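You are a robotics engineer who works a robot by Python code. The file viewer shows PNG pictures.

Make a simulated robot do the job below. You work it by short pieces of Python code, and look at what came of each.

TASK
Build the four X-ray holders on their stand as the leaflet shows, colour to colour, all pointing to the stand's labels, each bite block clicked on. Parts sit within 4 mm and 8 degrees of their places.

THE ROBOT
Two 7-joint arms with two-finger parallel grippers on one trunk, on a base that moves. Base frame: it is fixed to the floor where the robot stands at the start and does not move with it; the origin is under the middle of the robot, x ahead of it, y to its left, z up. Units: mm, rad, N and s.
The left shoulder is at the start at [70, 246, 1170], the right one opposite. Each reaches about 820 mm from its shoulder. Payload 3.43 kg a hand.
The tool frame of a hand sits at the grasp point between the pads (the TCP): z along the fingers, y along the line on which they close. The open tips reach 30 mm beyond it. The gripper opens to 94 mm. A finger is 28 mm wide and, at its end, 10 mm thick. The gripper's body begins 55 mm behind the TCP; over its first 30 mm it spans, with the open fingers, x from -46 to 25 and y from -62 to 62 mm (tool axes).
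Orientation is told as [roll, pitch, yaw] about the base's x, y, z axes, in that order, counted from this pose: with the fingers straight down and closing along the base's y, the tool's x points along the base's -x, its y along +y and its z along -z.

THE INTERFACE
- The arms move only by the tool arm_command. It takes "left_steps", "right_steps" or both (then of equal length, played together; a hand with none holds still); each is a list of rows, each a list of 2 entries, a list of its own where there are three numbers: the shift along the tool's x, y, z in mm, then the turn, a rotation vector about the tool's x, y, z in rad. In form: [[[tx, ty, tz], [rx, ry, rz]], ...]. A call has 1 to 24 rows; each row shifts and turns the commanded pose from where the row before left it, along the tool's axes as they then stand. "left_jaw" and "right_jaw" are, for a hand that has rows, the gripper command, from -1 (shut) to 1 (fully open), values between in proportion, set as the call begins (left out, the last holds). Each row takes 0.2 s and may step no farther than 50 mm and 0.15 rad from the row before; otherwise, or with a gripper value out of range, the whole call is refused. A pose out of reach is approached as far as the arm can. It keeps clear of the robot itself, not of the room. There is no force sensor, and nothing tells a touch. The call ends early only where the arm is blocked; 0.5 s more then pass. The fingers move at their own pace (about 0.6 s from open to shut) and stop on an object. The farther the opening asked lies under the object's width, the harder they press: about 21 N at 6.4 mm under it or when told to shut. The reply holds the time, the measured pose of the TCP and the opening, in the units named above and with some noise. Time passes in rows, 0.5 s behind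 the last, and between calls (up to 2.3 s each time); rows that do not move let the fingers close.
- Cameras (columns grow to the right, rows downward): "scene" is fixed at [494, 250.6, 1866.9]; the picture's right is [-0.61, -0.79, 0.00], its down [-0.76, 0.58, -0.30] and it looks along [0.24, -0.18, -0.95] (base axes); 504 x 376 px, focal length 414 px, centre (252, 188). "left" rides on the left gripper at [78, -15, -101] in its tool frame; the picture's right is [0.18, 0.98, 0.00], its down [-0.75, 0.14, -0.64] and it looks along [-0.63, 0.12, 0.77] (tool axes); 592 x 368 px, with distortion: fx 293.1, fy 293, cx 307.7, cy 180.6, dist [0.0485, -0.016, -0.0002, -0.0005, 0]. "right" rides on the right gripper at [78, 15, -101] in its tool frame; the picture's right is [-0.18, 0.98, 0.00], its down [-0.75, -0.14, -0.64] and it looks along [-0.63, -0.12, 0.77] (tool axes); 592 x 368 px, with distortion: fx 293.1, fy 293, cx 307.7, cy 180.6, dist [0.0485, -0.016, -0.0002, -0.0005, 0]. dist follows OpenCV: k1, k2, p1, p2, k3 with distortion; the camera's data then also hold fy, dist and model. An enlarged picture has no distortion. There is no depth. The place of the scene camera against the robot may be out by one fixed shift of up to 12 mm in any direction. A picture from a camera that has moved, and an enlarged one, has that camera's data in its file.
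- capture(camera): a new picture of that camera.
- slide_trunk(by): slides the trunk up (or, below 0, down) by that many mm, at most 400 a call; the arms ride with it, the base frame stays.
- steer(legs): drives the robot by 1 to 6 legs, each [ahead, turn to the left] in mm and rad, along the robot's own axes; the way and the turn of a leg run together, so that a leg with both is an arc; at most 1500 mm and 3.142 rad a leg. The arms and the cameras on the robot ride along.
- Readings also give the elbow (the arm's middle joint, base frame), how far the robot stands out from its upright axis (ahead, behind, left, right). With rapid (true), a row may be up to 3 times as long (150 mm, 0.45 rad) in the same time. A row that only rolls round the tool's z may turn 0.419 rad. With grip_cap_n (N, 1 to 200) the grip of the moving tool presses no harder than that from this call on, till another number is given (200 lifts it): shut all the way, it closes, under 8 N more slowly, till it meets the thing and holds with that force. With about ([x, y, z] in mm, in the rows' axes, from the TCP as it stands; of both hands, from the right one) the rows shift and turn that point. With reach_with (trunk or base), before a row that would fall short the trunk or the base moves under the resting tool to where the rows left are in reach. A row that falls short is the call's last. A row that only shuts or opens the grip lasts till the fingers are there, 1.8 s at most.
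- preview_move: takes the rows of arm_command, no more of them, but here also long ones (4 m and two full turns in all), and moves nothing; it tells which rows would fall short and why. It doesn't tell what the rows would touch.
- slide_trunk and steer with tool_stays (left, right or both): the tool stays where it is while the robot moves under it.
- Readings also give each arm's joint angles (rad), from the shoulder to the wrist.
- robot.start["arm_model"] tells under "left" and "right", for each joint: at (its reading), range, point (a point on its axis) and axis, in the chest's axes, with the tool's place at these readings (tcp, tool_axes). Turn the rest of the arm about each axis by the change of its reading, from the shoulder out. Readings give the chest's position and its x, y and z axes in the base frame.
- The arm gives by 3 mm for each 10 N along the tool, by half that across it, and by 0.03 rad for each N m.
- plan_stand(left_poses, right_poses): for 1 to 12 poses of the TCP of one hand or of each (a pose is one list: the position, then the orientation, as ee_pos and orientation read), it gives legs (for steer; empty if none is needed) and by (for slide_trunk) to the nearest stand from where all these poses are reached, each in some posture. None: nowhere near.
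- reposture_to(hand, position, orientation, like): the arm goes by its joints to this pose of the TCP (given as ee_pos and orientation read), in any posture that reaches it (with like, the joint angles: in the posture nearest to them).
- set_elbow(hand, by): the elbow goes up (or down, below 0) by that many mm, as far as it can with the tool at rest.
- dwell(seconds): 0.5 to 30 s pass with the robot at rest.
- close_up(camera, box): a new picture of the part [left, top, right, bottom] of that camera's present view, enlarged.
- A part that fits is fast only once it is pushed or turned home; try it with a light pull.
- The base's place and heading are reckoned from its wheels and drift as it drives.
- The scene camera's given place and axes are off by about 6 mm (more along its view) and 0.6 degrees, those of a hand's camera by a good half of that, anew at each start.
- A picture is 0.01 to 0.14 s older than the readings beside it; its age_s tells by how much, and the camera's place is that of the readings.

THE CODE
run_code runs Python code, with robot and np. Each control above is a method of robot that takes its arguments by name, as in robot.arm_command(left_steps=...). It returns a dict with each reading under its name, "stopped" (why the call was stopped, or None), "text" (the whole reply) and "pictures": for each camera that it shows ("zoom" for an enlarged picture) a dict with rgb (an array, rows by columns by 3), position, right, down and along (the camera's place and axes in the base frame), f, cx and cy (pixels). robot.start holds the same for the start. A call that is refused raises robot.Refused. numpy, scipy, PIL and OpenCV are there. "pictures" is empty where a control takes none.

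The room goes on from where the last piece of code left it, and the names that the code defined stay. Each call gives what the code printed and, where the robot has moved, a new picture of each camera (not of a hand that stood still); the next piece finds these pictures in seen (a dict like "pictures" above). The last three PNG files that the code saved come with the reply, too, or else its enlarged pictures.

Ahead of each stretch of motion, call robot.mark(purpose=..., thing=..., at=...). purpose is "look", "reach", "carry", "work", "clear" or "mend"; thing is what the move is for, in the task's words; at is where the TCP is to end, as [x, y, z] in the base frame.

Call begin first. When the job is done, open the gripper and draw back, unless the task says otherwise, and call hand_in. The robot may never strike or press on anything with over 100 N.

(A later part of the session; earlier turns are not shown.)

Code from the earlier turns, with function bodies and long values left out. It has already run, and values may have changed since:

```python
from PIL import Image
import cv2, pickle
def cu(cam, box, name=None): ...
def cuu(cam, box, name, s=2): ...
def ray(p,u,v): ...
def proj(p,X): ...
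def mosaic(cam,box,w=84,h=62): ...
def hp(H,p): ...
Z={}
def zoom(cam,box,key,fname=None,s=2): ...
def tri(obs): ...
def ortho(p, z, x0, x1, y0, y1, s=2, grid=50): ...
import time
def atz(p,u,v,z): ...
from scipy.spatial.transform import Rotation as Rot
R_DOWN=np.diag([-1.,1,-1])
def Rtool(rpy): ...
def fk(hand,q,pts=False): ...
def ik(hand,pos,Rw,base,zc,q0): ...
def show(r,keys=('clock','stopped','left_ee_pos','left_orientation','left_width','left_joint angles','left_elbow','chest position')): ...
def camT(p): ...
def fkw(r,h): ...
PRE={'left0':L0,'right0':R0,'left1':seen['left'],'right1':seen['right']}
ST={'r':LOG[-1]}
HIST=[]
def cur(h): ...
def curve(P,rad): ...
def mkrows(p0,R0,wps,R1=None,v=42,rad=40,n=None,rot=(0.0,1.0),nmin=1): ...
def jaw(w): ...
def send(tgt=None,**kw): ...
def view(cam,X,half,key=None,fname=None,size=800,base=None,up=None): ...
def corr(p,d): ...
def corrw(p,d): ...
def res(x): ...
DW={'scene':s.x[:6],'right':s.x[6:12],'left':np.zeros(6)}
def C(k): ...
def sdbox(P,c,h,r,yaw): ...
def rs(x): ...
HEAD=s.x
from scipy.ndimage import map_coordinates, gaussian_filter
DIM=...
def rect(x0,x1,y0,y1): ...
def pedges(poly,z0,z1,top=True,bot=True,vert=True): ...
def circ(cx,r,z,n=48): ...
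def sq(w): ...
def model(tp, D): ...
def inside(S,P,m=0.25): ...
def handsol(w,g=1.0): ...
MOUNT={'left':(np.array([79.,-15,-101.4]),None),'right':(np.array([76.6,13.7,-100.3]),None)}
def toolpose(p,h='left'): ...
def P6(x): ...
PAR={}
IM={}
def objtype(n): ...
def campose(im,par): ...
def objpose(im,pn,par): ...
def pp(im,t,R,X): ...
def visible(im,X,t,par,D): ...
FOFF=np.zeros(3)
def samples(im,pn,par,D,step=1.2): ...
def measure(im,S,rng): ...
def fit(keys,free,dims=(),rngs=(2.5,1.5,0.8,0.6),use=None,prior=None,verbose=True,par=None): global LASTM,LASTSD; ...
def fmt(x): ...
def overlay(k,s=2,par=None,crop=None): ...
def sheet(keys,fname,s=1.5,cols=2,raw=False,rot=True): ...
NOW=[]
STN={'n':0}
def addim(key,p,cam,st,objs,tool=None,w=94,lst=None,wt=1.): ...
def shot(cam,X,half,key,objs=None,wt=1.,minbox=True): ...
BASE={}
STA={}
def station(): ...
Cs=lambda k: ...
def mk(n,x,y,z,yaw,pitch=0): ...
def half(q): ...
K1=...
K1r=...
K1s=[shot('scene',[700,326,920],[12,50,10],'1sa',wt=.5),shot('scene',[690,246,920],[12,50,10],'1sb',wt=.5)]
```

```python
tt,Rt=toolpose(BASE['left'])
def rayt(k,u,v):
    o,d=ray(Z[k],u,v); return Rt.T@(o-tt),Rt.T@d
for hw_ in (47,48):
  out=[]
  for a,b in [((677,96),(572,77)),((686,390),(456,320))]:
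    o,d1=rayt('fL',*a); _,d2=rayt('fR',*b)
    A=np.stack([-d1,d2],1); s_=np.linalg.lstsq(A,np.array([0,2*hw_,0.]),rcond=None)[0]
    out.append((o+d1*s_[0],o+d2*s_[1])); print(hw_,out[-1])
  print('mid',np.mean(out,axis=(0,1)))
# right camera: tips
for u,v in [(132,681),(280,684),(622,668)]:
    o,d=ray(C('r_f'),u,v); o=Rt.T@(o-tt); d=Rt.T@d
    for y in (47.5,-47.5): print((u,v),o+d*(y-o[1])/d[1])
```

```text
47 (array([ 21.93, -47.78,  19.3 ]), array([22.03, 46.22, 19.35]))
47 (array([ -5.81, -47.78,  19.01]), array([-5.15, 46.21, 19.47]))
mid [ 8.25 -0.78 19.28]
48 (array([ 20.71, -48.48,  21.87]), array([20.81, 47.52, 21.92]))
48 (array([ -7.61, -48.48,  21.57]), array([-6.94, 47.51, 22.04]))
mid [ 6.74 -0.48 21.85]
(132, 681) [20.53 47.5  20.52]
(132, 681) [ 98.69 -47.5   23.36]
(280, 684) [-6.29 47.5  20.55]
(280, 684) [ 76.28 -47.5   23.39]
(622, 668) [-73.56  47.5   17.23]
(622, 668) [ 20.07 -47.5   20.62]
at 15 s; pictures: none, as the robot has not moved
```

```python
dtool=np.array([-6.74,0.48,8.15]); dw=Rt@dtool
PAR['cam_left'][:3]=MOUNT['left'][1].T@dtool; CL0=PAR['cam_left'].copy()
for c in('scene','right'): PAR['cam_'+c][:3]+=camT(BASE[c])[1].T@dw
for n in NOW: PAR[n][:3]+=dw
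HEAD[:3]+=dw
print(dw,CL0,PAR['cam_scene'],PAR['cam_right'])
DIM.update(hw=7.2,hc=3.9,rx=46.5,rh=9.,rl=23.,rlz=2.,bw=7.4,bh=18.5,bx1=64.,cw=7.5,cb=7.5,cf=7.5,nose=16.5,ch=16.,tw=7.8,th=16.,sw=10.2,sc=5.,ah=8.,bth=9.,aw=7.4)
# shared heights through groups
GROUP={}
for n in NOW:
    g={'ssock':'grp_stand','rod':'grp_rod'}.get(objtype(n),'grp_tray'); GROUP[n]=g
for g in set(GROUP.values()): PAR[g]=np.zeros(6)
for n in NOW:
    if GROUP[n]=='grp_stand': PAR[n][2]=919
    if GROUP[n]=='grp_tray': PAR[n][2]=902
    if GROUP[n]=='grp_rod': PAR[n][2]=931.5
_op=objpose
def objpose(im,pn,par):
    t,R=_op(im,pn,par)
    if pn in GROUP: t=t+par[GROUP[pn]][:3]
    return t,R
import inspect
FITSRC='''
def fit(keys,free,dims=(),rngs=(2.5,1.5,0.8,0.6),use=None,prior=None,verbose=True,par=None):
    par=PAR if par is None else par; prior=prior or {}
    idx=[(n,i) for n,ii in free.items() for i in ii]
    for rng in rngs:
        MS_=[]
        for k in keys:
            if k is None: continue
            im=IM[k]
            for pn in im['objs']:
                if use is not None and pn not in use: continue
                if pn in im.get('skip',()): continue
                S=samples(im,pn,par,DIM)
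                if S is None: continue
                M=measure(im,S,rng)
                if len(M['ei'])>3: MS_.append((k,pn,M))
        def one(m,pa,mods):
            k,pn,M=m; im=IM[k]; E=mods[objtype(pn)]; o,R=objpose(im,pn,pa); t,Rc=campose(im,pa)
            X=(E[M['ei'],0]*(1-M['tt'][:,None])+E[M['ei'],1]*M['tt'][:,None])@R.T+o
            return ((pp(im,t,Rc,X)[0]-M['q'])*M['n']).sum(1)*M['mm']
        tps={objtype(m[1]) for m in MS_}
        ofs=np.r_[0,np.cumsum([len(m[2]['ei']) for m in MS_])]
        W0=np.concatenate([m[2]['w']*IM[m[0]].get('wt',1.) for m in MS_])
        for it in range(4):
            mods={tp:model(tp,DIM)[0] for tp in tps}
            r0=[one(m,par,mods) for m in MS_]; r=np.concatenate(r0)
            if it==0:
              J=np.zeros((len(r),len(idx)+len(dims)))
              for c,(n,i) in enumerate(idx):
                e=1e-3 if i<3 else 1e-5; pa=dict(par); pa[n]=par[n].copy(); pa[n][i]+=e
                for a,m in enumerate(MS_):
                    im=IM[m[0]]
                    if n==m[1] or n==GROUP.get(m[1]) or n=='cam_'+im['cam'] or n=='st_'+im['st'] or (m[1].endswith('@') and n=='st_'+im['lst']): J[ofs[a]:ofs[a+1],c]=(one(m,pa,mods)-r0[a])/e
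              for c,dn in enumerate(dims):
                D2=dict(DIM); D2[dn]+=1e-3; m2={tp:model(tp,D2)[0] for tp in tps}
                for a,m in enumerate(MS_):
                    if not np.array_equal(m2[objtype(m[1])],mods[objtype(m[1])]): J[ofs[a]:ofs[a+1],len(idx)+c]=(one(m,par,m2)-r0[a])/1e-3
            sg=max(0.15,rng*0.3); w=W0**2/(1+(r/sg)**2)/0.6**2
            A=J.T@(J*w[:,None]); b=-J.T@(w*r)
            for c,(n,i) in enumerate(idx):
                if n in prior: mu,sd=prior[n]; A[c,c]+=1/sd[i]**2; b[c]+=(mu[i]-par[n][i])/sd[i]**2
                else: A[c,c]+=1e-2 if i<3 else 30
            for c in range(len(dims)): A[len(idx)+c,len(idx)+c]+=0.3
            dx=np.linalg.solve(A,b)
            for c,(n,i) in enumerate(idx): par[n]=par[n].copy(); par[n][i]+=dx[c]
            for c,dn in enumerate(dims): DIM[dn]+=dx[len(idx)+c]
    sd=np.sqrt(np.diag(np.linalg.inv(A))); global LASTSD,LASTM; LASTSD={a:s_ for a,s_ in zip(idx,sd)}; LASTM=(MS_,r0)
    if verbose:
        print('n',len(r),'med|r|',np.median(np.abs(r)).round(3))
        for n in free:
            if verbose is True or n in verbose: print(n,fmt(par[n]).tolist(),'sd',[round(LASTSD.get((n,i),0)*(1 if i<3 else 1000),2) for i in range(6)])
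        if dims: print({d:round(float(DIM[d]),2) for d in dims})
'''
exec(FITSRC)
ALL=list(range(6))
def freeall():
    fr={n:([0,1,3,4,5] if objtype(n)=='rod' else [0,1,5]) for n in NOW if n in GROUP}
    fr.update({g:[2] for g in set(GROUP.values())}); fr['cam_scene']=ALL; fr['cam_right']=ALL; return fr
PRI={'cam_scene':(np.zeros(6),[10,10,12,.01,.01,.01]),'cam_right':(np.zeros(6),[4,4,8,.006,.006,.006]),'cam_left':(CL0,[.4,.4,1.,.005,.005,.005])}
KS=['s1','s2','s3','s4','s5','s6']+K1s
t=time.time()
fit(KS+K1+K1r,freeall(),dims=[d for d in DIM if d not in('peg','ri','dh')],prior=PRI,rngs=(2.,1.2,0.8,0.6))
print(time.time()-t)
sheet(K1,'a.png',s=1.2); sheet(K1r[:4],'b.png',s=1.2); sheet(['s1','s3','s4','s5'],'c.png')
```

```text
[ 6.72  0.56 -8.16] [-0.76 -0.08 10.56  0.    0.    0.  ] [ 0.1  -4.72 -3.15 -0.   -0.    0.01] [-2.37 -3.21  4.99 -0.01  0.    0.  ]
n 15398 med|r| 0.113
rod_R [838.3, -196.44, 931.5, -2.21, -34.02, 8.75] sd [np.float64(0.87), np.float64(1.56), 0, np.float64(3.61), np.float64(6.2), np.float64(11.97)]
tsock_R [839.52, -196.53, 902.0, 0.0, 0.0, 31.39] sd [np.float64(0.88), np.float64(1.56), 0, 0, 0, np.float64(17.73)]
rod_B [836.81, -121.94, 931.5, -7.16, -30.15, 6.65] sd [np.float64(0.83), np.float64(1.15), 0, np.float64(2.88), np.float64(3.88), np.float64(8.89)]
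tsock_B [837.92, -121.79, 902.0, 0.0, 0.0, 7.89] sd [np.float64(0.83), np.float64(1.15), 0, 0, 0, np.float64(13.57)]
rod_G [835.6, -47.1, 931.5, -6.04, -35.2, 13.93] sd [np.float64(0.82), np.float64(0.75), 0, np.float64(2.51), np.float64(3.11), np.float64(9.01)]
tsock_G [836.55, -47.18, 902.0, 0.0, 0.0, 29.92] sd [np.float64(0.83), np.float64(0.75), 0, 0, 0, np.float64(17.16)]
rod_Y [834.19, 27.59, 931.5, -0.95, -42.02, 24.19] sd [np.float64(0.82), np.float64(0.36), 0, np.float64(3.4), np.float64(4.48), np.float64(10.02)]
tsock_Y [835.36, 27.76, 902.0, 0.0, 0.0, 16.97] sd [np.float64(0.82), np.float64(0.36), 0, 0, 0, np.float64(14.47)]
ring_Y [792.39, -197.55, 902.0, 0.0, 0.0, 16.03] sd [np.float64(0.6), np.float64(1.56), 0, 0, 0, np.float64(4.01)]
ring_G [791.06, -122.68, 902.0, 0.0, 0.0, 21.3] sd [np.float64(0.59), np.float64(1.16), 0, 0, 0, np.float64(3.55)]
ring_B [789.69, -48.06, 902.0, 0.0, 0.0, 19.82] sd [np.float64(0.57), np.float64(0.76), 0, 0, 0, np.float64(2.42)]
ring_R [788.24, 26.66, 902.0, 0.0, 0.0, 21.78] sd [np.float64(0.56), np.float64(0.36), 0, 0, 0, np.float64(2.23)]
ssock_B [713.07, 367.55, 919.0, 0.0, 0.0, -136.12] sd [np.float64(0.2), np.float64(1.51), 0, 0, 0, np.float64(13.16)]
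ssock_Y [702.52, 287.74, 919.0, 0.0, 0.0, -135.35] sd [np.float64(0.11), np.float64(1.07), 0, 0, 0, np.float64(5.62)]
ssock_R [692.25, 209.51, 919.0, 0.0, 0.0, -129.08] sd [np.float64(0.17), np.float64(0.67), 0, 0, 0, np.float64(14.01)]
ssock_G [681.42, 129.16, 919.0, 0.0, 0.0, -105.96] sd [np.float64(0.49), np.float64(0.76), 0, 0, 0, np.float64(22.49)]
block_G [680.74, 24.42, 902.0, 0.0, 0.0, 21.8] sd [np.float64(0.18), np.float64(0.4), 0, 0, 0, np.float64(3.93)]
block_R [682.06, -50.27, 902.0, 0.0, 0.0, 23.11] sd [np.float64(0.19), np.float64(0.78), 0, 0, 0, np.float64(3.8)]
block_Y [683.42, -124.98, 902.0, 0.0, 0.0, 22.25] sd [np.float64(0.21), np.float64(1.18), 0, 0, 0, np.float64(4.66)]
block_B [684.73, -199.5, 902.0, 0.0, 0.0, 26.1] sd [np.float64(0.23), np.float64(1.58), 0, 0, 0, np.float64(5.07)]
sens_1 [592.4, 22.32, 902.0, 0.0, 0.0, 25.2] sd [np.float64(0.53), np.float64(0.44), 0, 0, 0, np.float64(11.84)]
sens_2 [593.76, -52.47, 902.0, 0.0, 0.0, 22.57] sd [np.float64(0.51), np.float64(0.8), 0, 0, 0, np.float64(8.26)]
sens_3 [595.08, -127.28, 902.0, 0.0, 0.0, 24.08] sd [np.float64(0.51), np.float64(1.2), 0, 0, 0, np.float64(8.42)]
sens_4 [596.42, -202.09, 902.0, 0.0, 0.0, 23.45] sd [np.float64(0.52), np.float64(1.6), 0, 0, 0, np.float64(12.02)]
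coll_1 [539.6, 21.25, 902.0, 0.0, 0.0, 25.38] sd [np.float64(0.8), np.float64(0.44), 0, 0, 0, np.float64(10.62)]
coll_2 [540.98, -53.63, 902.0, 0.0, 0.0, 24.14] sd [np.float64(0.79), np.float64(0.81), 0, 0, 0, np.float64(8.04)]
coll_3 [542.32, -128.45, 902.0, 0.0, 0.0, 23.59] sd [np.float64(0.79), np.float64(1.21), 0, 0, 0, np.float64(10.41)]
coll_4 [543.7, -203.32, 902.0, 0.0, 0.0, 22.26] sd [np.float64(0.78), np.float64(1.61), 0, 0, 0, np.float64(9.36)]
grp_stand [0.0, 0.0, -1.83, 0.0, 0.0, 0.0] sd [0, 0, np.float64(1.44), 0, 0, 0]
grp_rod [0.0, 0.0, 0.74, 0.0, 0.0, 0.0] sd [0, 0, np.float64(1.36), 0, 0, 0]
grp_tray [0.0, 0.0, 0.34, 0.0, 0.0, 0.0] sd [0, 0, np.float64(1.52), 0, 0, 0]
cam_scene [0.36, 3.33, -6.99, 7.26, -1.04, 14.6] sd [np.float64(1.8), np.float64(2.19), np.float64(3.99), np.float64(2.13), np.float64(1.77), np.float64(0.51)]
cam_right [2.99, 4.12, 3.31, -1.83, -3.13, -2.0] sd [np.float64(0.86), np.float64(0.58), np.float64(3.62), np.float64(0.6), np.float64(0.84), np.float64(0.6)]
{'rw': 3.09, 'ch': 15.95, 'rt': 84.41, 'cw': 7.91, 'cb': 6.76, 'cf': 6.34, 'nose': 17.03, 'tw': 8.0, 'th': 16.04, 'sw': 9.91, 'sh': 27.96, 'sc': 4.6, 'hw': 7.2, 'hh': 19.94, 'hc': 3.74, 'rx': 46.81, 'ro': 34.98, 'rh': 7.97, 'rl': 23.71, 'rlz': 1.85, 'bw': 7.29, 'bh': 18.9, 'ah': 8.8, 'aw': 8.64, 'bx0': 33.23, 'bx1': 63.12, 'by': 21.35, 'bth': 9.05, 'dr': 28.42, 'kx': 17.0, 'ky': 12.78, 'kh': 16.31, 'ex': 12.91, 'ey': 17.79, 'eh': 5.34, 'fx': 6.43, 'fy': 10.71, 'fh': 14.37}
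41.15618658065796
at 15 s; pictures: a.png, b.png, c.png
```

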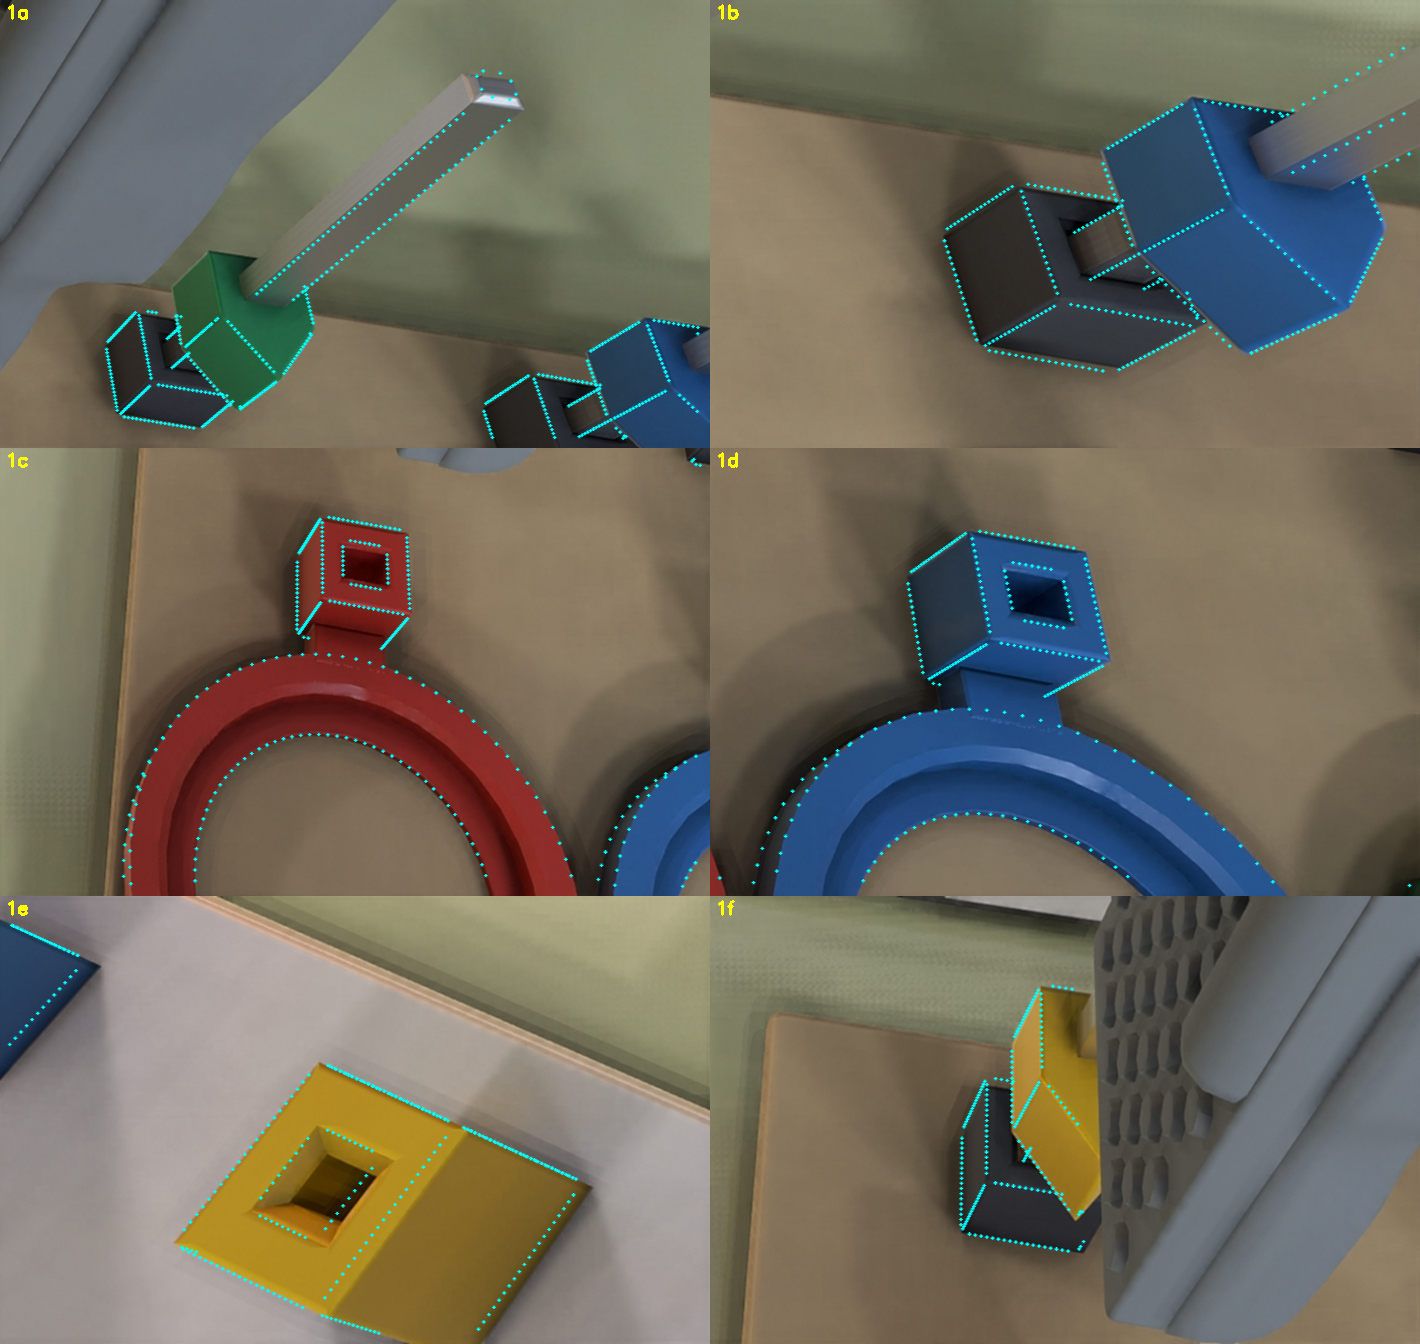

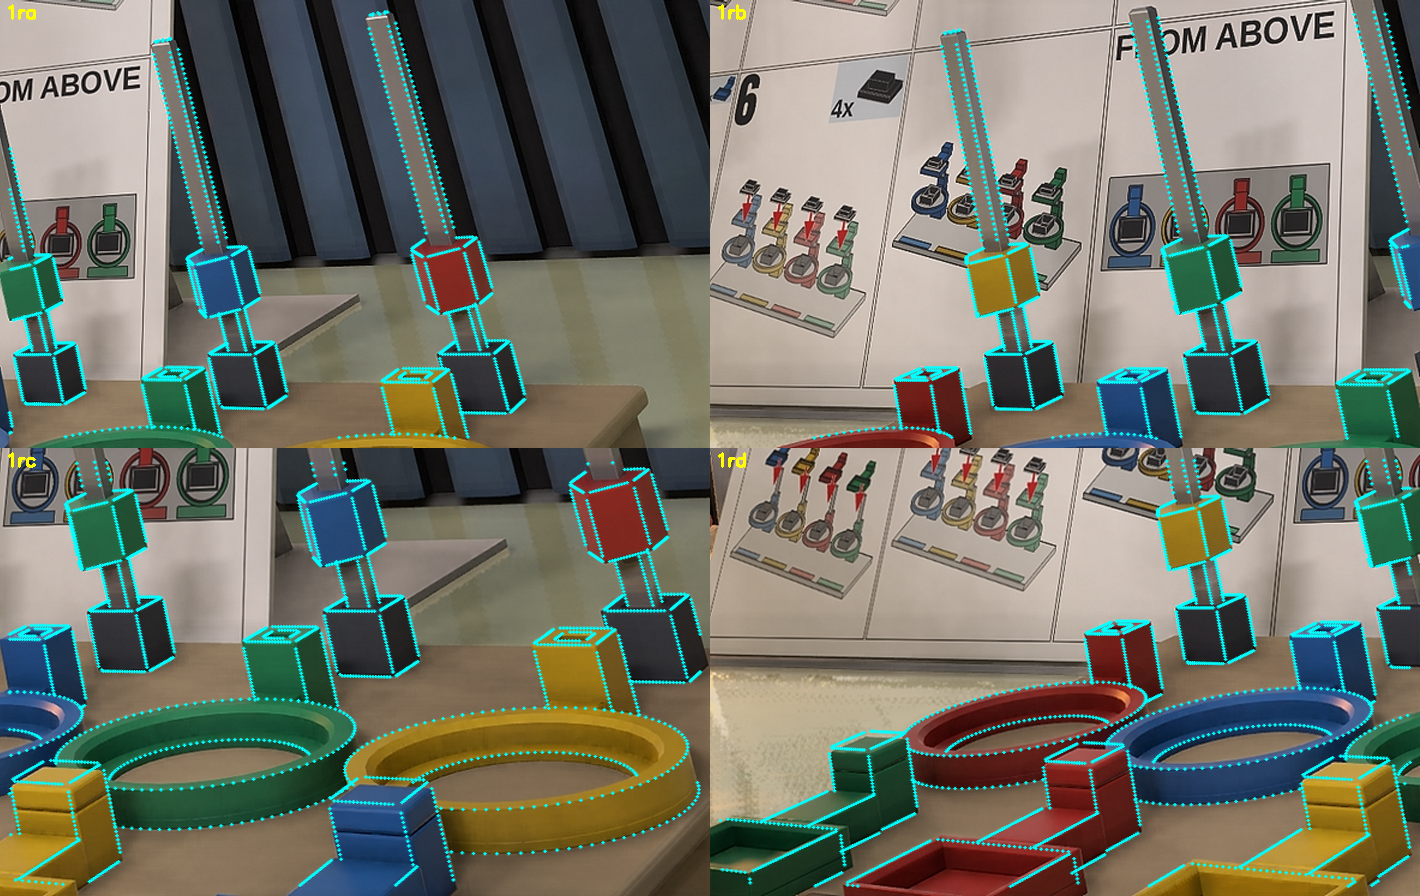

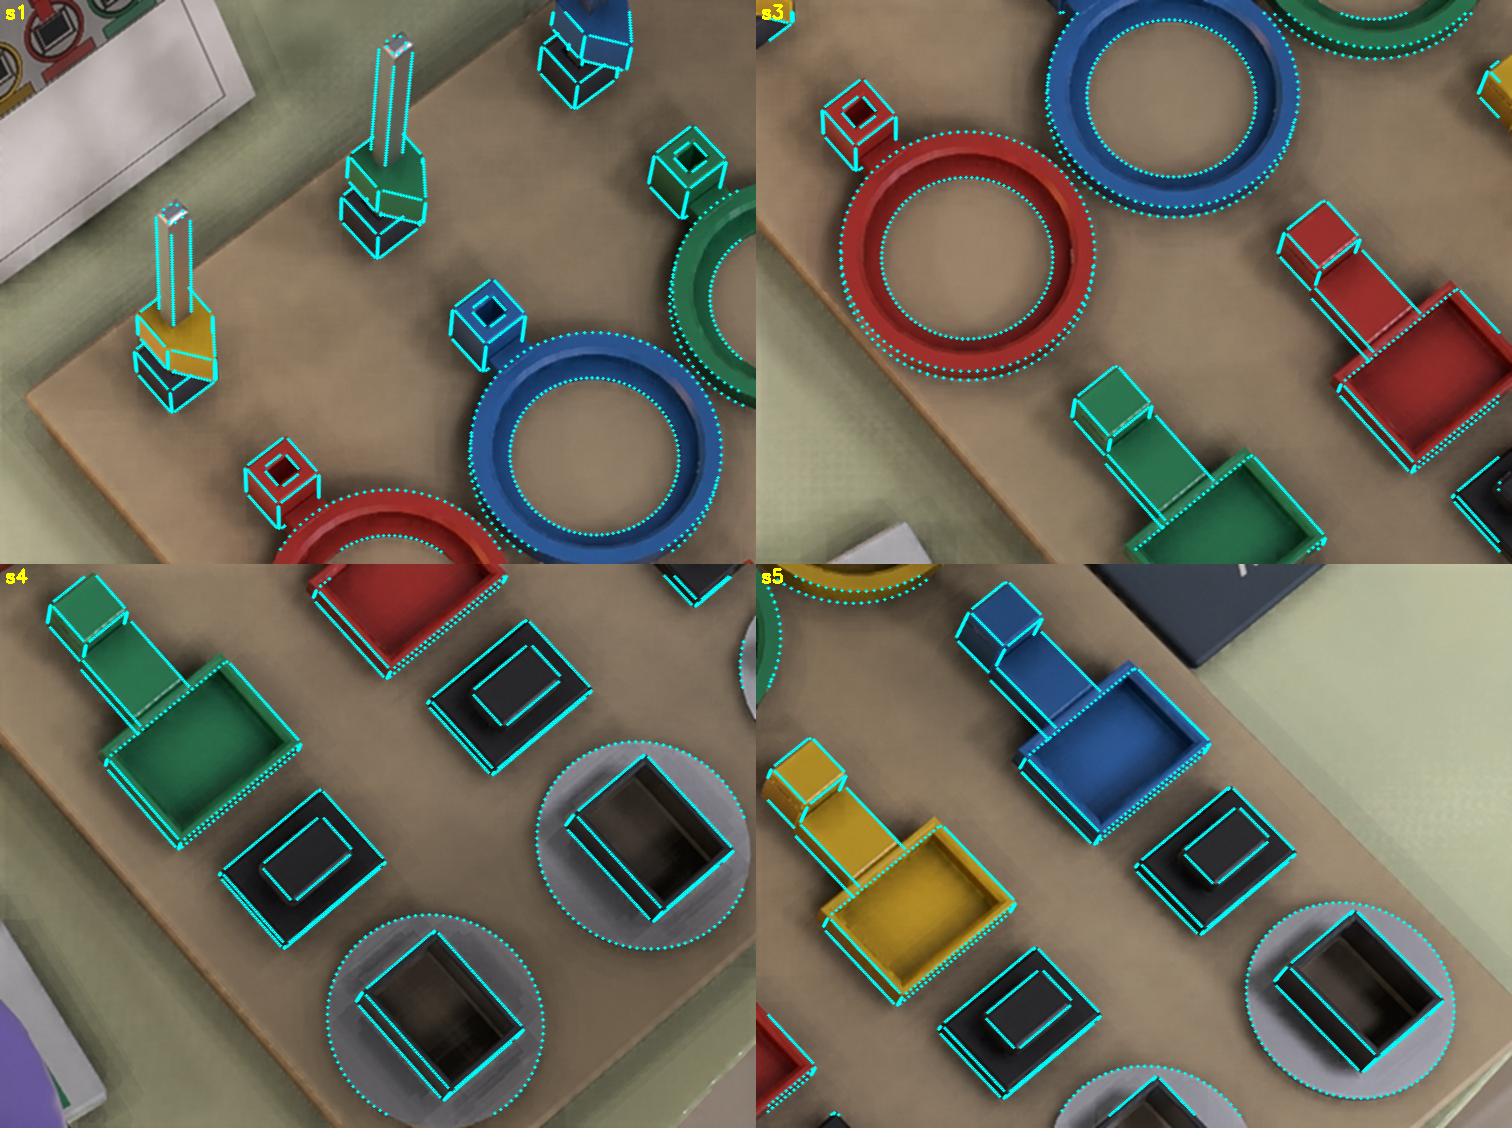

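```python
def world(n):
    t,R=P6(PAR[n])
    if n in GROUP: t=t+PAR[GROUP[n]][:3]
    return t,R
def tool_now():
    t,R=toolpose(BASE['left']); k='st_L%d'%STN['n']
    if k in PAR:
        d=PAR[k]; dR=Rot.from_rotvec(d[3:]).as_matrix(); c=t+R@MOUNT['left'][0]; t=c+d[:3]+dR@(t-c); R=dR@R
    return t,R
def go(wps,R1=None,w=None,start=None,**kw):
    p0,Rc=tool_now() if start is None else start
    cap=kw.pop('cap',None); tail=kw.pop('tail',0)
    rows=mkrows(p0,Rc,wps,R1,**kw)+[[[0,0,0],[0,0,0]]]*tail
    a=dict(left_steps=rows)
    if w is not None: a['left_jaw']=jaw(w)
    if cap: a['grip_cap_n']=cap
    R1=Rc if R1 is None else R1
    return send((np.array(wps[-1],float),R1),**a)
def st():
    n=station(); tg=HIST[-1][1]
    if tg is not None:
        t,R=toolpose(BASE['left']); print('  err',(t-tg[0]).round(2),(Rot.from_matrix(R@tg[1].T).as_rotvec()*1000).round(1))
    return n
t,R=world('rod_Y'); R=Rot.from_euler('xyz',[0,-0.038,0.02]).as_matrix()
pre=t+R@[0,0,36+25]; top=t+R@[0,0,36+105]
print(pre,top)
robot.mark(purpose='reach',thing='yellow indicator rod',at=(t+R@[0,0,36]).tolist())
go([top,pre],R@R_DOWN,w=42,rad=22,v=36)
st()
K2=[shot('left',world('rod_Y')[0],[14,14,25],'2a'),shot('left',world('rod_G')[0]+[0,0,5],[14,14,35],'2b'),shot('left',world('ring_R')[0]+[0,0,10],[14,14,15],'2c'),shot('left',world('ring_B')[0]+[0,0,10],[14,14,15],'2d'),shot('left',world('rod_B')[0]+[0,0,25],[14,14,55],'2e'),
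 shot('right',world('rod_Y')[0]+[0,0,25],[20,30,58],'2r',wt=.6)]
K2=[k for k in K2 if k]; sheet(K2,'a.png',s=1.3)
```

```text
[831.88  27.54 993.2 ] [ 828.84   27.48 1073.14]
t 16.5 L [830.5  27.4 994.3] [ -5. -38.  17.] w 41.7 stopped None ["left joints allow a turn about the tool's z of: [4.363, -2.793]"]
station 2 tool by cam [830.15  28.68 993.59] [ -3.4 -36.4  18.5] right cam [ 271.7 -434.4 1048.4] [718.5 644.1 262.4]
  err [-1.73  1.14  0.39] [-3.4  1.6 -1.6]
at 16 s; pictures: scene, left, a.png
```

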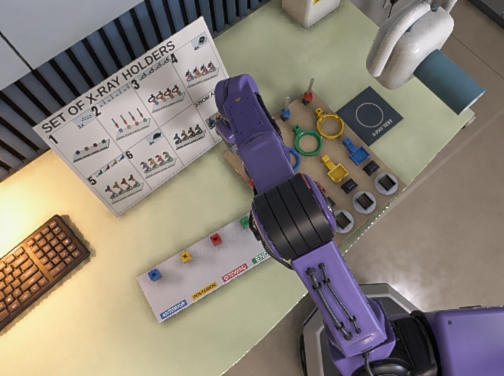

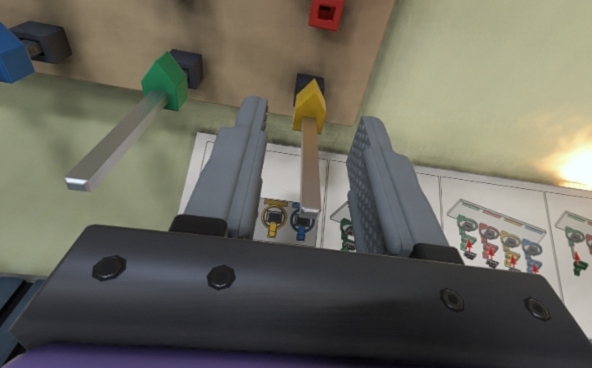

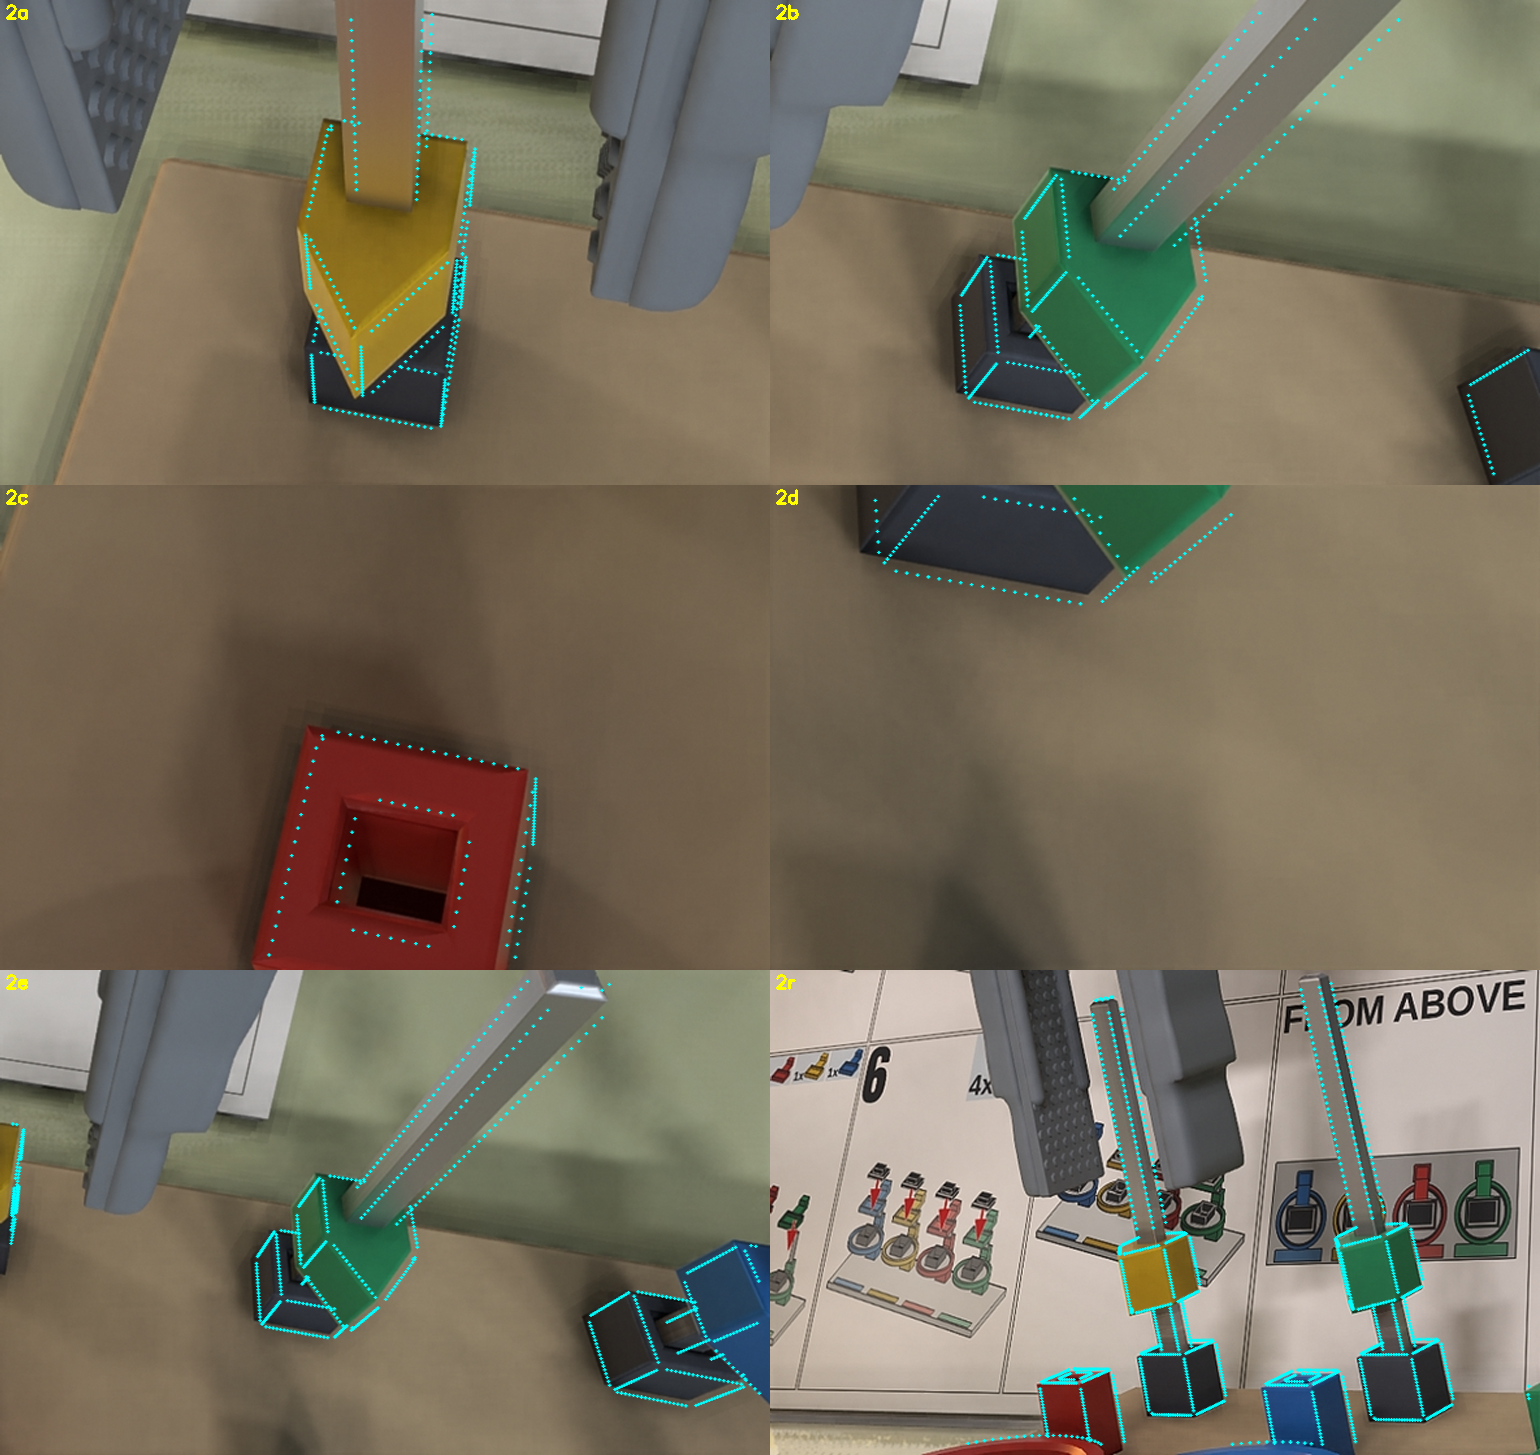

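```python
DIM.update(gy=1.0,gx=14.0,gz=30.)
_model=model
def model(tp,D):
    if tp in('fingA','fingB'):
        sg=1 if tp=='fingA' else -1; y=sg*D['gy']; x=D['gx']; z=-D['gz']
        E=[[(-x+1,y,z),(x-1,y,z)],[(-x,y,z+1),(-x,y,z+20)],[(x,y,z+1),(x,y,z+20)]]
        return np.array(E,float),[('p',rect(-x,x,min(y,y+sg*9),max(y,y+sg*9)),z,50)]
    return _model(tp,D)
def objpose(im,pn,par):
    if pn.startswith('fing'):
        pa=dict(par); pa[pn]=par[pn]+np.array([0,(1 if pn[4]=='A' else -1)*im['w']/2,0,0,0,0]); return _op(im,pn,pa)
    t,R=_op(im,pn,par)
    if pn in GROUP: t=t+par[GROUP[pn]][:3]
    return t,R
PAR['fingA_@']=np.zeros(6); PAR['fingB_@']=np.zeros(6); FING=['fingA_@','fingB_@']
_vis=visible
def visible(im,X,t,par,D):
    if im['objs']==FING: im=dict(im); return _vis2(im,X,t,par,D)
    return _vis(im,X,t,par,D)
def _vis2(im,X,t,par,D):
    d=t-X; d/=np.linalg.norm(d,axis=1,keepdims=True); P=X[:,None,:]+d[:,None,:]*np.arange(0.7,100,0.5)[None,:,None]; hid=np.zeros(len(X),bool)
    for pn in FING:
        o,R=objpose(im,pn,par); hid|=inside(model(objtype(pn),D)[1],(P-o)@R,0.05).any(1)
    return ~hid
T1=toolpose(STA[1]['left'])
addim('1fL',half(Z['fL']),'left','L1',FING,T1,94,wt=2); addim('1fR',half(Z['fR']),'left','L1',FING,T1,94,wt=2)
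addim('1fr',Z['r_f']['src'],'right','R1',FING,T1,94,'L1')
tn,Rn=tool_now()
KF=['1fL','1fR','1fr',shot('left',tn+Rn@[0,22,22],[15,4,10],'2fA',FING,wt=2),shot('right',tn+Rn@[0,0,20],[30,30,20],'2fr',FING)]
DIM.update(sw=10.7,sc=5.3,bx0=31.3)
for n in ('st_L1','st_L2','st_R2'): PAR[n]=np.zeros(6); PRI[n]=(np.zeros(6),[.3,.3,.3,.0007,.0007,.0007])
PRI['cam_left']=(CL0,[2,2,3,.006,.006,.006])
fr=freeall(); fr.update(cam_left=ALL,st_L1=ALL,st_L2=ALL,st_R2=ALL)
DIMS=[d for d in DIM if d not in('peg','ri','dh','gz','gx')]
fit(KS+K1+K1r+K2+KF,fr,dims=DIMS,prior=PRI,rngs=(1.5,1.0,0.7,0.5),verbose=['rod_Y','rod_G','rod_B','rod_R','ssock_B','ssock_Y','ssock_R','ssock_G','grp_tray','grp_rod','grp_stand','cam_left','cam_right','cam_scene','st_L1','st_L2','st_R2'])
sheet(KF+['1e'],'a.png',s=1.2); sheet(['2a','2b'],'b.png',s=1.2)
```

```text
n 17799 med|r| 0.109
rod_R [839.96, -195.94, 931.5, -1.71, -37.19, 11.54] sd [np.float64(0.57), np.float64(0.59), 0, np.float64(3.62), np.float64(6.3), np.float64(12.39)]
rod_B [838.21, -121.21, 931.5, -5.11, -30.83, 8.71] sd [np.float64(0.42), np.float64(0.45), 0, np.float64(2.85), np.float64(3.81), np.float64(9.35)]
rod_G [836.84, -46.29, 931.5, -1.33, -40.27, 6.07] sd [np.float64(0.35), np.float64(0.33), 0, np.float64(1.93), np.float64(2.66), np.float64(6.34)]
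rod_Y [835.36, 28.61, 931.5, -0.13, -41.55, 23.11] sd [np.float64(0.32), np.float64(0.26), 0, np.float64(2.96), np.float64(4.08), np.float64(6.98)]
ssock_B [713.31, 369.34, 919.0, 0.0, 0.0, -135.05] sd [np.float64(0.57), np.float64(0.7), 0, 0, 0, np.float64(11.88)]
ssock_Y [702.82, 289.27, 919.0, 0.0, 0.0, -132.41] sd [np.float64(0.47), np.float64(0.55), 0, 0, 0, np.float64(5.96)]
ssock_R [692.69, 210.87, 919.0, 0.0, 0.0, -134.19] sd [np.float64(0.42), np.float64(0.45), 0, 0, 0, np.float64(13.41)]
ssock_G [681.95, 129.98, 919.0, 0.0, 0.0, -104.2] sd [np.float64(0.63), np.float64(0.84), 0, 0, 0, np.float64(22.09)]
grp_stand [0.0, 0.0, -3.55, 0.0, 0.0, 0.0] sd [0, 0, np.float64(0.35), 0, 0, 0]
grp_rod [0.0, 0.0, -1.02, 0.0, 0.0, 0.0] sd [0, 0, np.float64(0.31), 0, 0, 0]
grp_tray [0.0, 0.0, -1.52, 0.0, 0.0, 0.0] sd [0, 0, np.float64(0.35), 0, 0, 0]
cam_scene [1.41, 5.43, -7.83, 8.79, -3.41, 13.38] sd [np.float64(1.92), np.float64(2.14), np.float64(1.84), np.float64(2.08), np.float64(1.9), np.float64(1.53)]
cam_right [1.31, 3.0, 2.81, -1.51, -1.24, -1.21] sd [np.float64(1.22), np.float64(0.67), np.float64(1.39), np.float64(0.64), np.float64(1.58), np.float64(0.72)]
cam_left [-1.58, -0.39, 10.81, -3.29, 5.5, 2.96] sd [np.float64(0.18), np.float64(0.25), np.float64(0.26), np.float64(1.63), np.float64(1.25), np.float64(1.19)]
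st_L1 [-0.05, 0.19, 0.08, 0.07, -0.13, 0.33] sd [np.float64(0.25), np.float64(0.24), np.float64(0.24), np.float64(0.59), np.float64(0.65), np.float64(0.6)]
st_L2 [0.06, -0.2, -0.1, -0.11, 0.1, -0.18] sd [np.float64(0.25), np.float64(0.24), np.float64(0.24), np.float64(0.61), np.float64(0.66), np.float64(0.62)]
st_R2 [0.11, -0.08, 0.16, 0.01, -0.69, -0.53] sd [np.float64(0.28), np.float64(0.27), np.float64(0.26), np.float64(0.54), np.float64(0.49), np.float64(0.37)]
{'rw': 3.09, 'ch': 16.02, 'rt': 84.72, 'cw': 7.96, 'cb': 6.69, 'cf': 6.16, 'nose': 17.14, 'tw': 8.02, 'th': 16.06, 'sw': 9.96, 'sh': 27.96, 'sc': 4.61, 'hw': 7.23, 'hh': 20.0, 'hc': 3.75, 'rx': 46.89, 'ro': 35.08, 'rh': 8.0, 'rl': 23.86, 'rlz': 1.9, 'bw': 7.37, 'bh': 17.89, 'ah': 8.82, 'aw': 8.67, 'bx0': 30.33, 'bx1': 63.22, 'by': 21.4, 'bth': 8.97, 'dr': 28.48, 'kx': 17.02, 'ky': 12.8, 'kh': 16.35, 'ex': 12.92, 'ey': 17.82, 'eh': 5.41, 'fx': 6.48, 'fy': 10.72, 'fh': 14.48, 'gy': 0.83}
at 16 s; pictures: a.png, b.png
```

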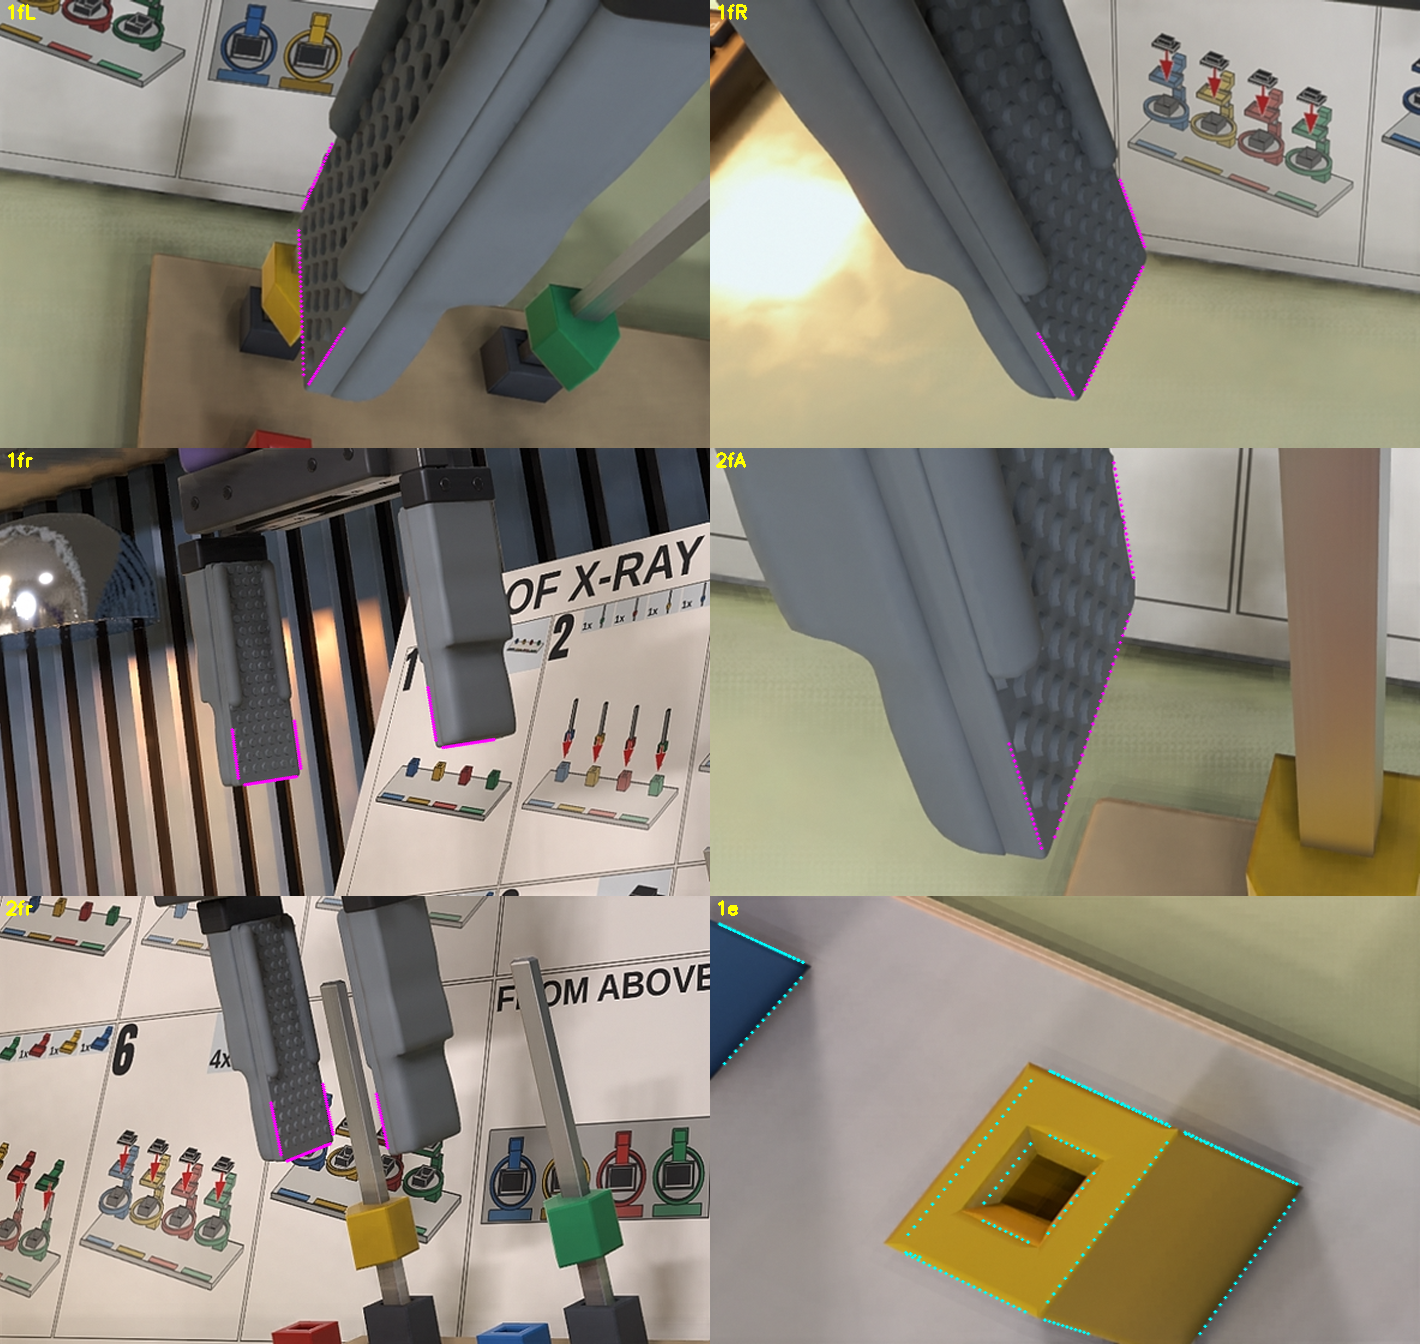

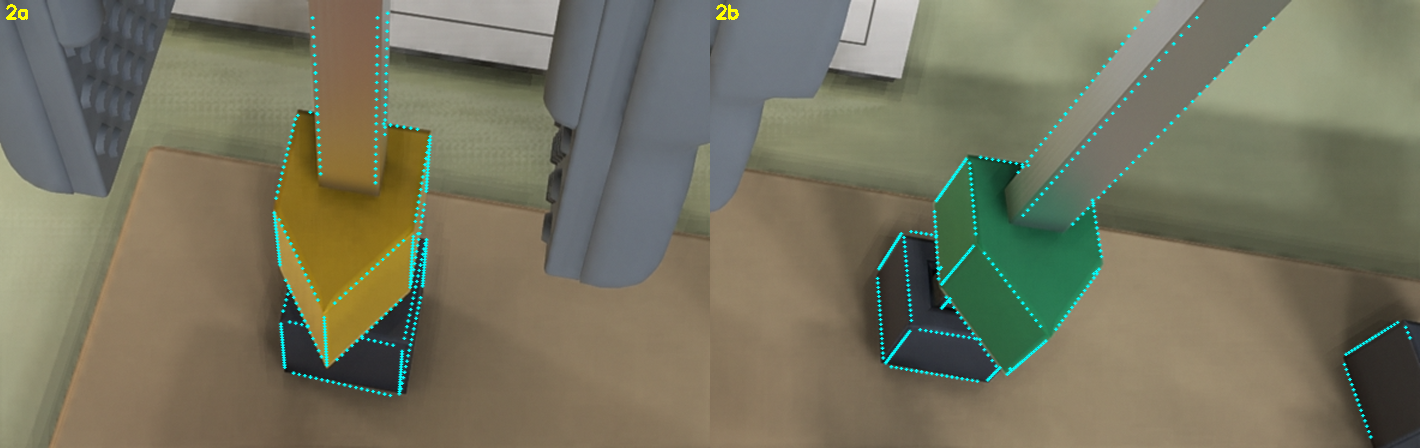

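```python
for k,(a,b) in dict(rw=(2.6,3.5),tw=(7.5,8.4),sw=(9.9,11.0),sc=(4.6,5.7),hw=(6.9,7.8),hc=(3.4,4.3),bw=(6.9,7.8)).items():
    DIM.pop(k); DIM[k+'x']=a; DIM[k+'y']=b
DIM.update(cb=7,cf=7,rc=1.0,ri=30.)
def sq2(D,k,d=0): return rect(-D[k+'x']-d,D[k+'x']+d,-D[k+'y']-d,D[k+'y']+d)
_model2=model
def model(tp,D):
    if tp=='rod':
        pe=[(D['cb'],-D['cw']),(D['cb'],D['cw']),(-D['cf'],D['cw']),(-D['nose'],0),(-D['cf'],-D['cw'])]
        E=pedges(pe,0,D['ch'])+pedges(sq2(D,'rw'),D['ch']+2,D['rt']-2,0,0)+pedges(sq2(D,'rw'),-D['peg']+2,-1,0,0)+pedges(sq2(D,'rw',-D['rc']),0,D['rt'],1,0,0)
        S=[('p',pe,0,D['ch']),('p',sq2(D,'rw'),-D['peg'],D['rt']-1.2)]
    elif tp=='tsock':
        E=pedges(sq2(D,'tw'),0,D['th']); S=[('p',sq2(D,'tw'),0,D['th'])]
    elif tp=='ssock':
        E=pedges(sq2(D,'sw'),-D['sh'],0)+pedges(sq2(D,'sc'),0,0,1,0,0); S=[('p',sq2(D,'sw'),-D['sh'],0)]
    elif tp=='ring':
        E=pedges(sq2(D,'hw'),0,D['hh'])+pedges(sq2(D,'hc'),0,D['hh'],1,0,0)+circ(-D['rx'],D['ro'],D['rh'])+circ(-D['rx'],D['ro'],0)+circ(-D['rx'],D['rl'],D['rlz'])
        S=[('p',sq2(D,'hw'),0,D['hh']),('a',-D['rx'],D['ro']-6,D['ro'],0,D['rh']),('a',-D['rx'],D['rl'],D['ro'],0,D['rlz']),('p',rect(-15,0,-6,6),0,D['rh'])]
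    elif tp=='block':
        tr=rect(-D['bx1'],-D['bx0'],-D['by'],D['by']); ar=rect(-D['bx0'],-D['bwx'],-D['aw'],D['aw'])
        E=pedges(sq2(D,'bw'),0,D['bh'])+pedges(tr,0,D['bth'])
        for y in(-D['aw'],D['aw']):
            for z in (0,D['ah']): E.append([(-D['bx0'],y,z),(-D['bwx'],y,z)])
        S=[('p',sq2(D,'bw'),0,D['bh']),('p',tr,0,D['bth']),('p',ar,0,D['ah'])]
    else: return _model2(tp,D)
    return np.array(E,float),S
DIM['peg']=30.
DIMS=[d for d in DIM if d not in('peg','ri','dh','gz','gx')]
VB=['rod_Y','rod_G','rod_B','rod_R','ssock_B','ssock_Y','ssock_R','ssock_G','grp_tray','grp_rod','grp_stand','cam_left','cam_right','cam_scene']
FITSRC=FITSRC.replace("round(LASTSD.get((n,i),0)*(1 if i<3 else 1000),2)","round(float(LASTSD.get((n,i),0)*(1 if i<3 else 1000)),2)"); exec(FITSRC)
fit(KS+K1+K1r+K2+KF,fr,dims=DIMS,prior=PRI,rngs=(1.2,0.8,0.6,0.5),verbose=VB+['st_L1','st_L2','st_R2'])
sheet(['2a','2b','1e','1d','1sa','1re'],'b.png',s=1.3)
```

```text
n 17969 med|r| 0.077
rod_R [839.75, -195.76, 931.5, 0.37, -39.04, 12.51] sd [0.56, 0.58, 0.0, 3.11, 5.43, 12.18]
rod_B [838.19, -120.99, 931.5, 0.5, -39.52, 15.81] sd [0.42, 0.44, 0.0, 2.29, 2.8, 8.37]
rod_G [836.72, -46.17, 931.5, 1.72, -40.82, 11.54] sd [0.35, 0.32, 0.0, 1.71, 2.28, 6.01]
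rod_Y [835.21, 28.65, 931.5, 0.08, -38.07, 22.59] sd [0.32, 0.26, 0.0, 2.46, 3.7, 6.89]
ssock_B [713.59, 370.42, 919.0, 0.0, 0.0, -136.29] sd [0.56, 0.69, 0.0, 0.0, 0.0, 10.28]
ssock_Y [703.07, 290.26, 919.0, 0.0, 0.0, -133.01] sd [0.46, 0.54, 0.0, 0.0, 0.0, 5.19]
ssock_R [692.6, 210.06, 919.0, 0.0, 0.0, -137.77] sd [0.4, 0.43, 0.0, 0.0, 0.0, 9.88]
ssock_G [682.21, 130.05, 919.0, 0.0, 0.0, -147.49] sd [0.55, 0.72, 0.0, 0.0, 0.0, 19.82]
grp_stand [0.0, 0.0, -3.54, 0.0, 0.0, 0.0] sd [0.0, 0.0, 0.34, 0.0, 0.0, 0.0]
grp_rod [0.0, 0.0, -1.02, 0.0, 0.0, 0.0] sd [0.0, 0.0, 0.31, 0.0, 0.0, 0.0]
grp_tray [0.0, 0.0, -1.45, 0.0, 0.0, 0.0] sd [0.0, 0.0, 0.34, 0.0, 0.0, 0.0]
cam_scene [1.85, 5.23, -7.8, 8.57, -3.96, 13.7] sd [1.7, 1.97, 1.82, 1.9, 1.68, 1.51]
cam_right [1.49, 3.01, 3.04, -1.38, -1.45, -1.15] sd [1.2, 0.64, 1.37, 0.59, 1.56, 0.68]
cam_left [-1.62, -0.41, 10.87, -3.48, 5.6, 3.59] sd [0.18, 0.24, 0.26, 1.51, 1.21, 1.17]
st_L1 [-0.03, 0.17, 0.09, 0.03, -0.18, 0.58] sd [0.25, 0.24, 0.24, 0.58, 0.64, 0.57]
st_L2 [0.04, -0.18, -0.11, -0.06, 0.16, -0.43] sd [0.25, 0.24, 0.24, 0.59, 0.64, 0.59]
st_R2 [0.13, -0.07, 0.16, -0.04, -0.72, -0.57] sd [0.28, 0.26, 0.26, 0.53, 0.49, 0.37]
{'ch': 16.02, 'rt': 84.76, 'cw': 7.95, 'cb': 6.77, 'cf': 6.06, 'nose': 16.99, 'th': 15.99, 'sh': 27.94, 'hh': 19.89, 'rx': 46.81, 'ro': 35.08, 'rh': 7.96, 'rl': 23.87, 'rlz': 1.86, 'bh': 17.78, 'ah': 8.77, 'aw': 8.67, 'bx0': 30.46, 'bx1': 63.35, 'by': 21.4, 'bth': 8.95, 'dr': 28.47, 'kx': 17.01, 'ky': 12.8, 'kh': 16.37, 'ex': 12.91, 'ey': 17.82, 'eh': 5.41, 'fx': 6.48, 'fy': 10.72, 'fh': 14.46, 'gy': 0.82, 'rwx': 2.51, 'rwy': 3.48, 'twx': 7.38, 'twy': 8.47, 'swx': 9.95, 'swy': 10.9, 'scx': 4.64, 'scy': 5.57, 'hwx': 6.96, 'hwy': 7.45, 'hcx': 2.67, 'hcy': 3.75, 'bwx': 6.84, 'bwy': 7.76, 'rc': 0.92}
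at 16 s; pictures: b.png
```

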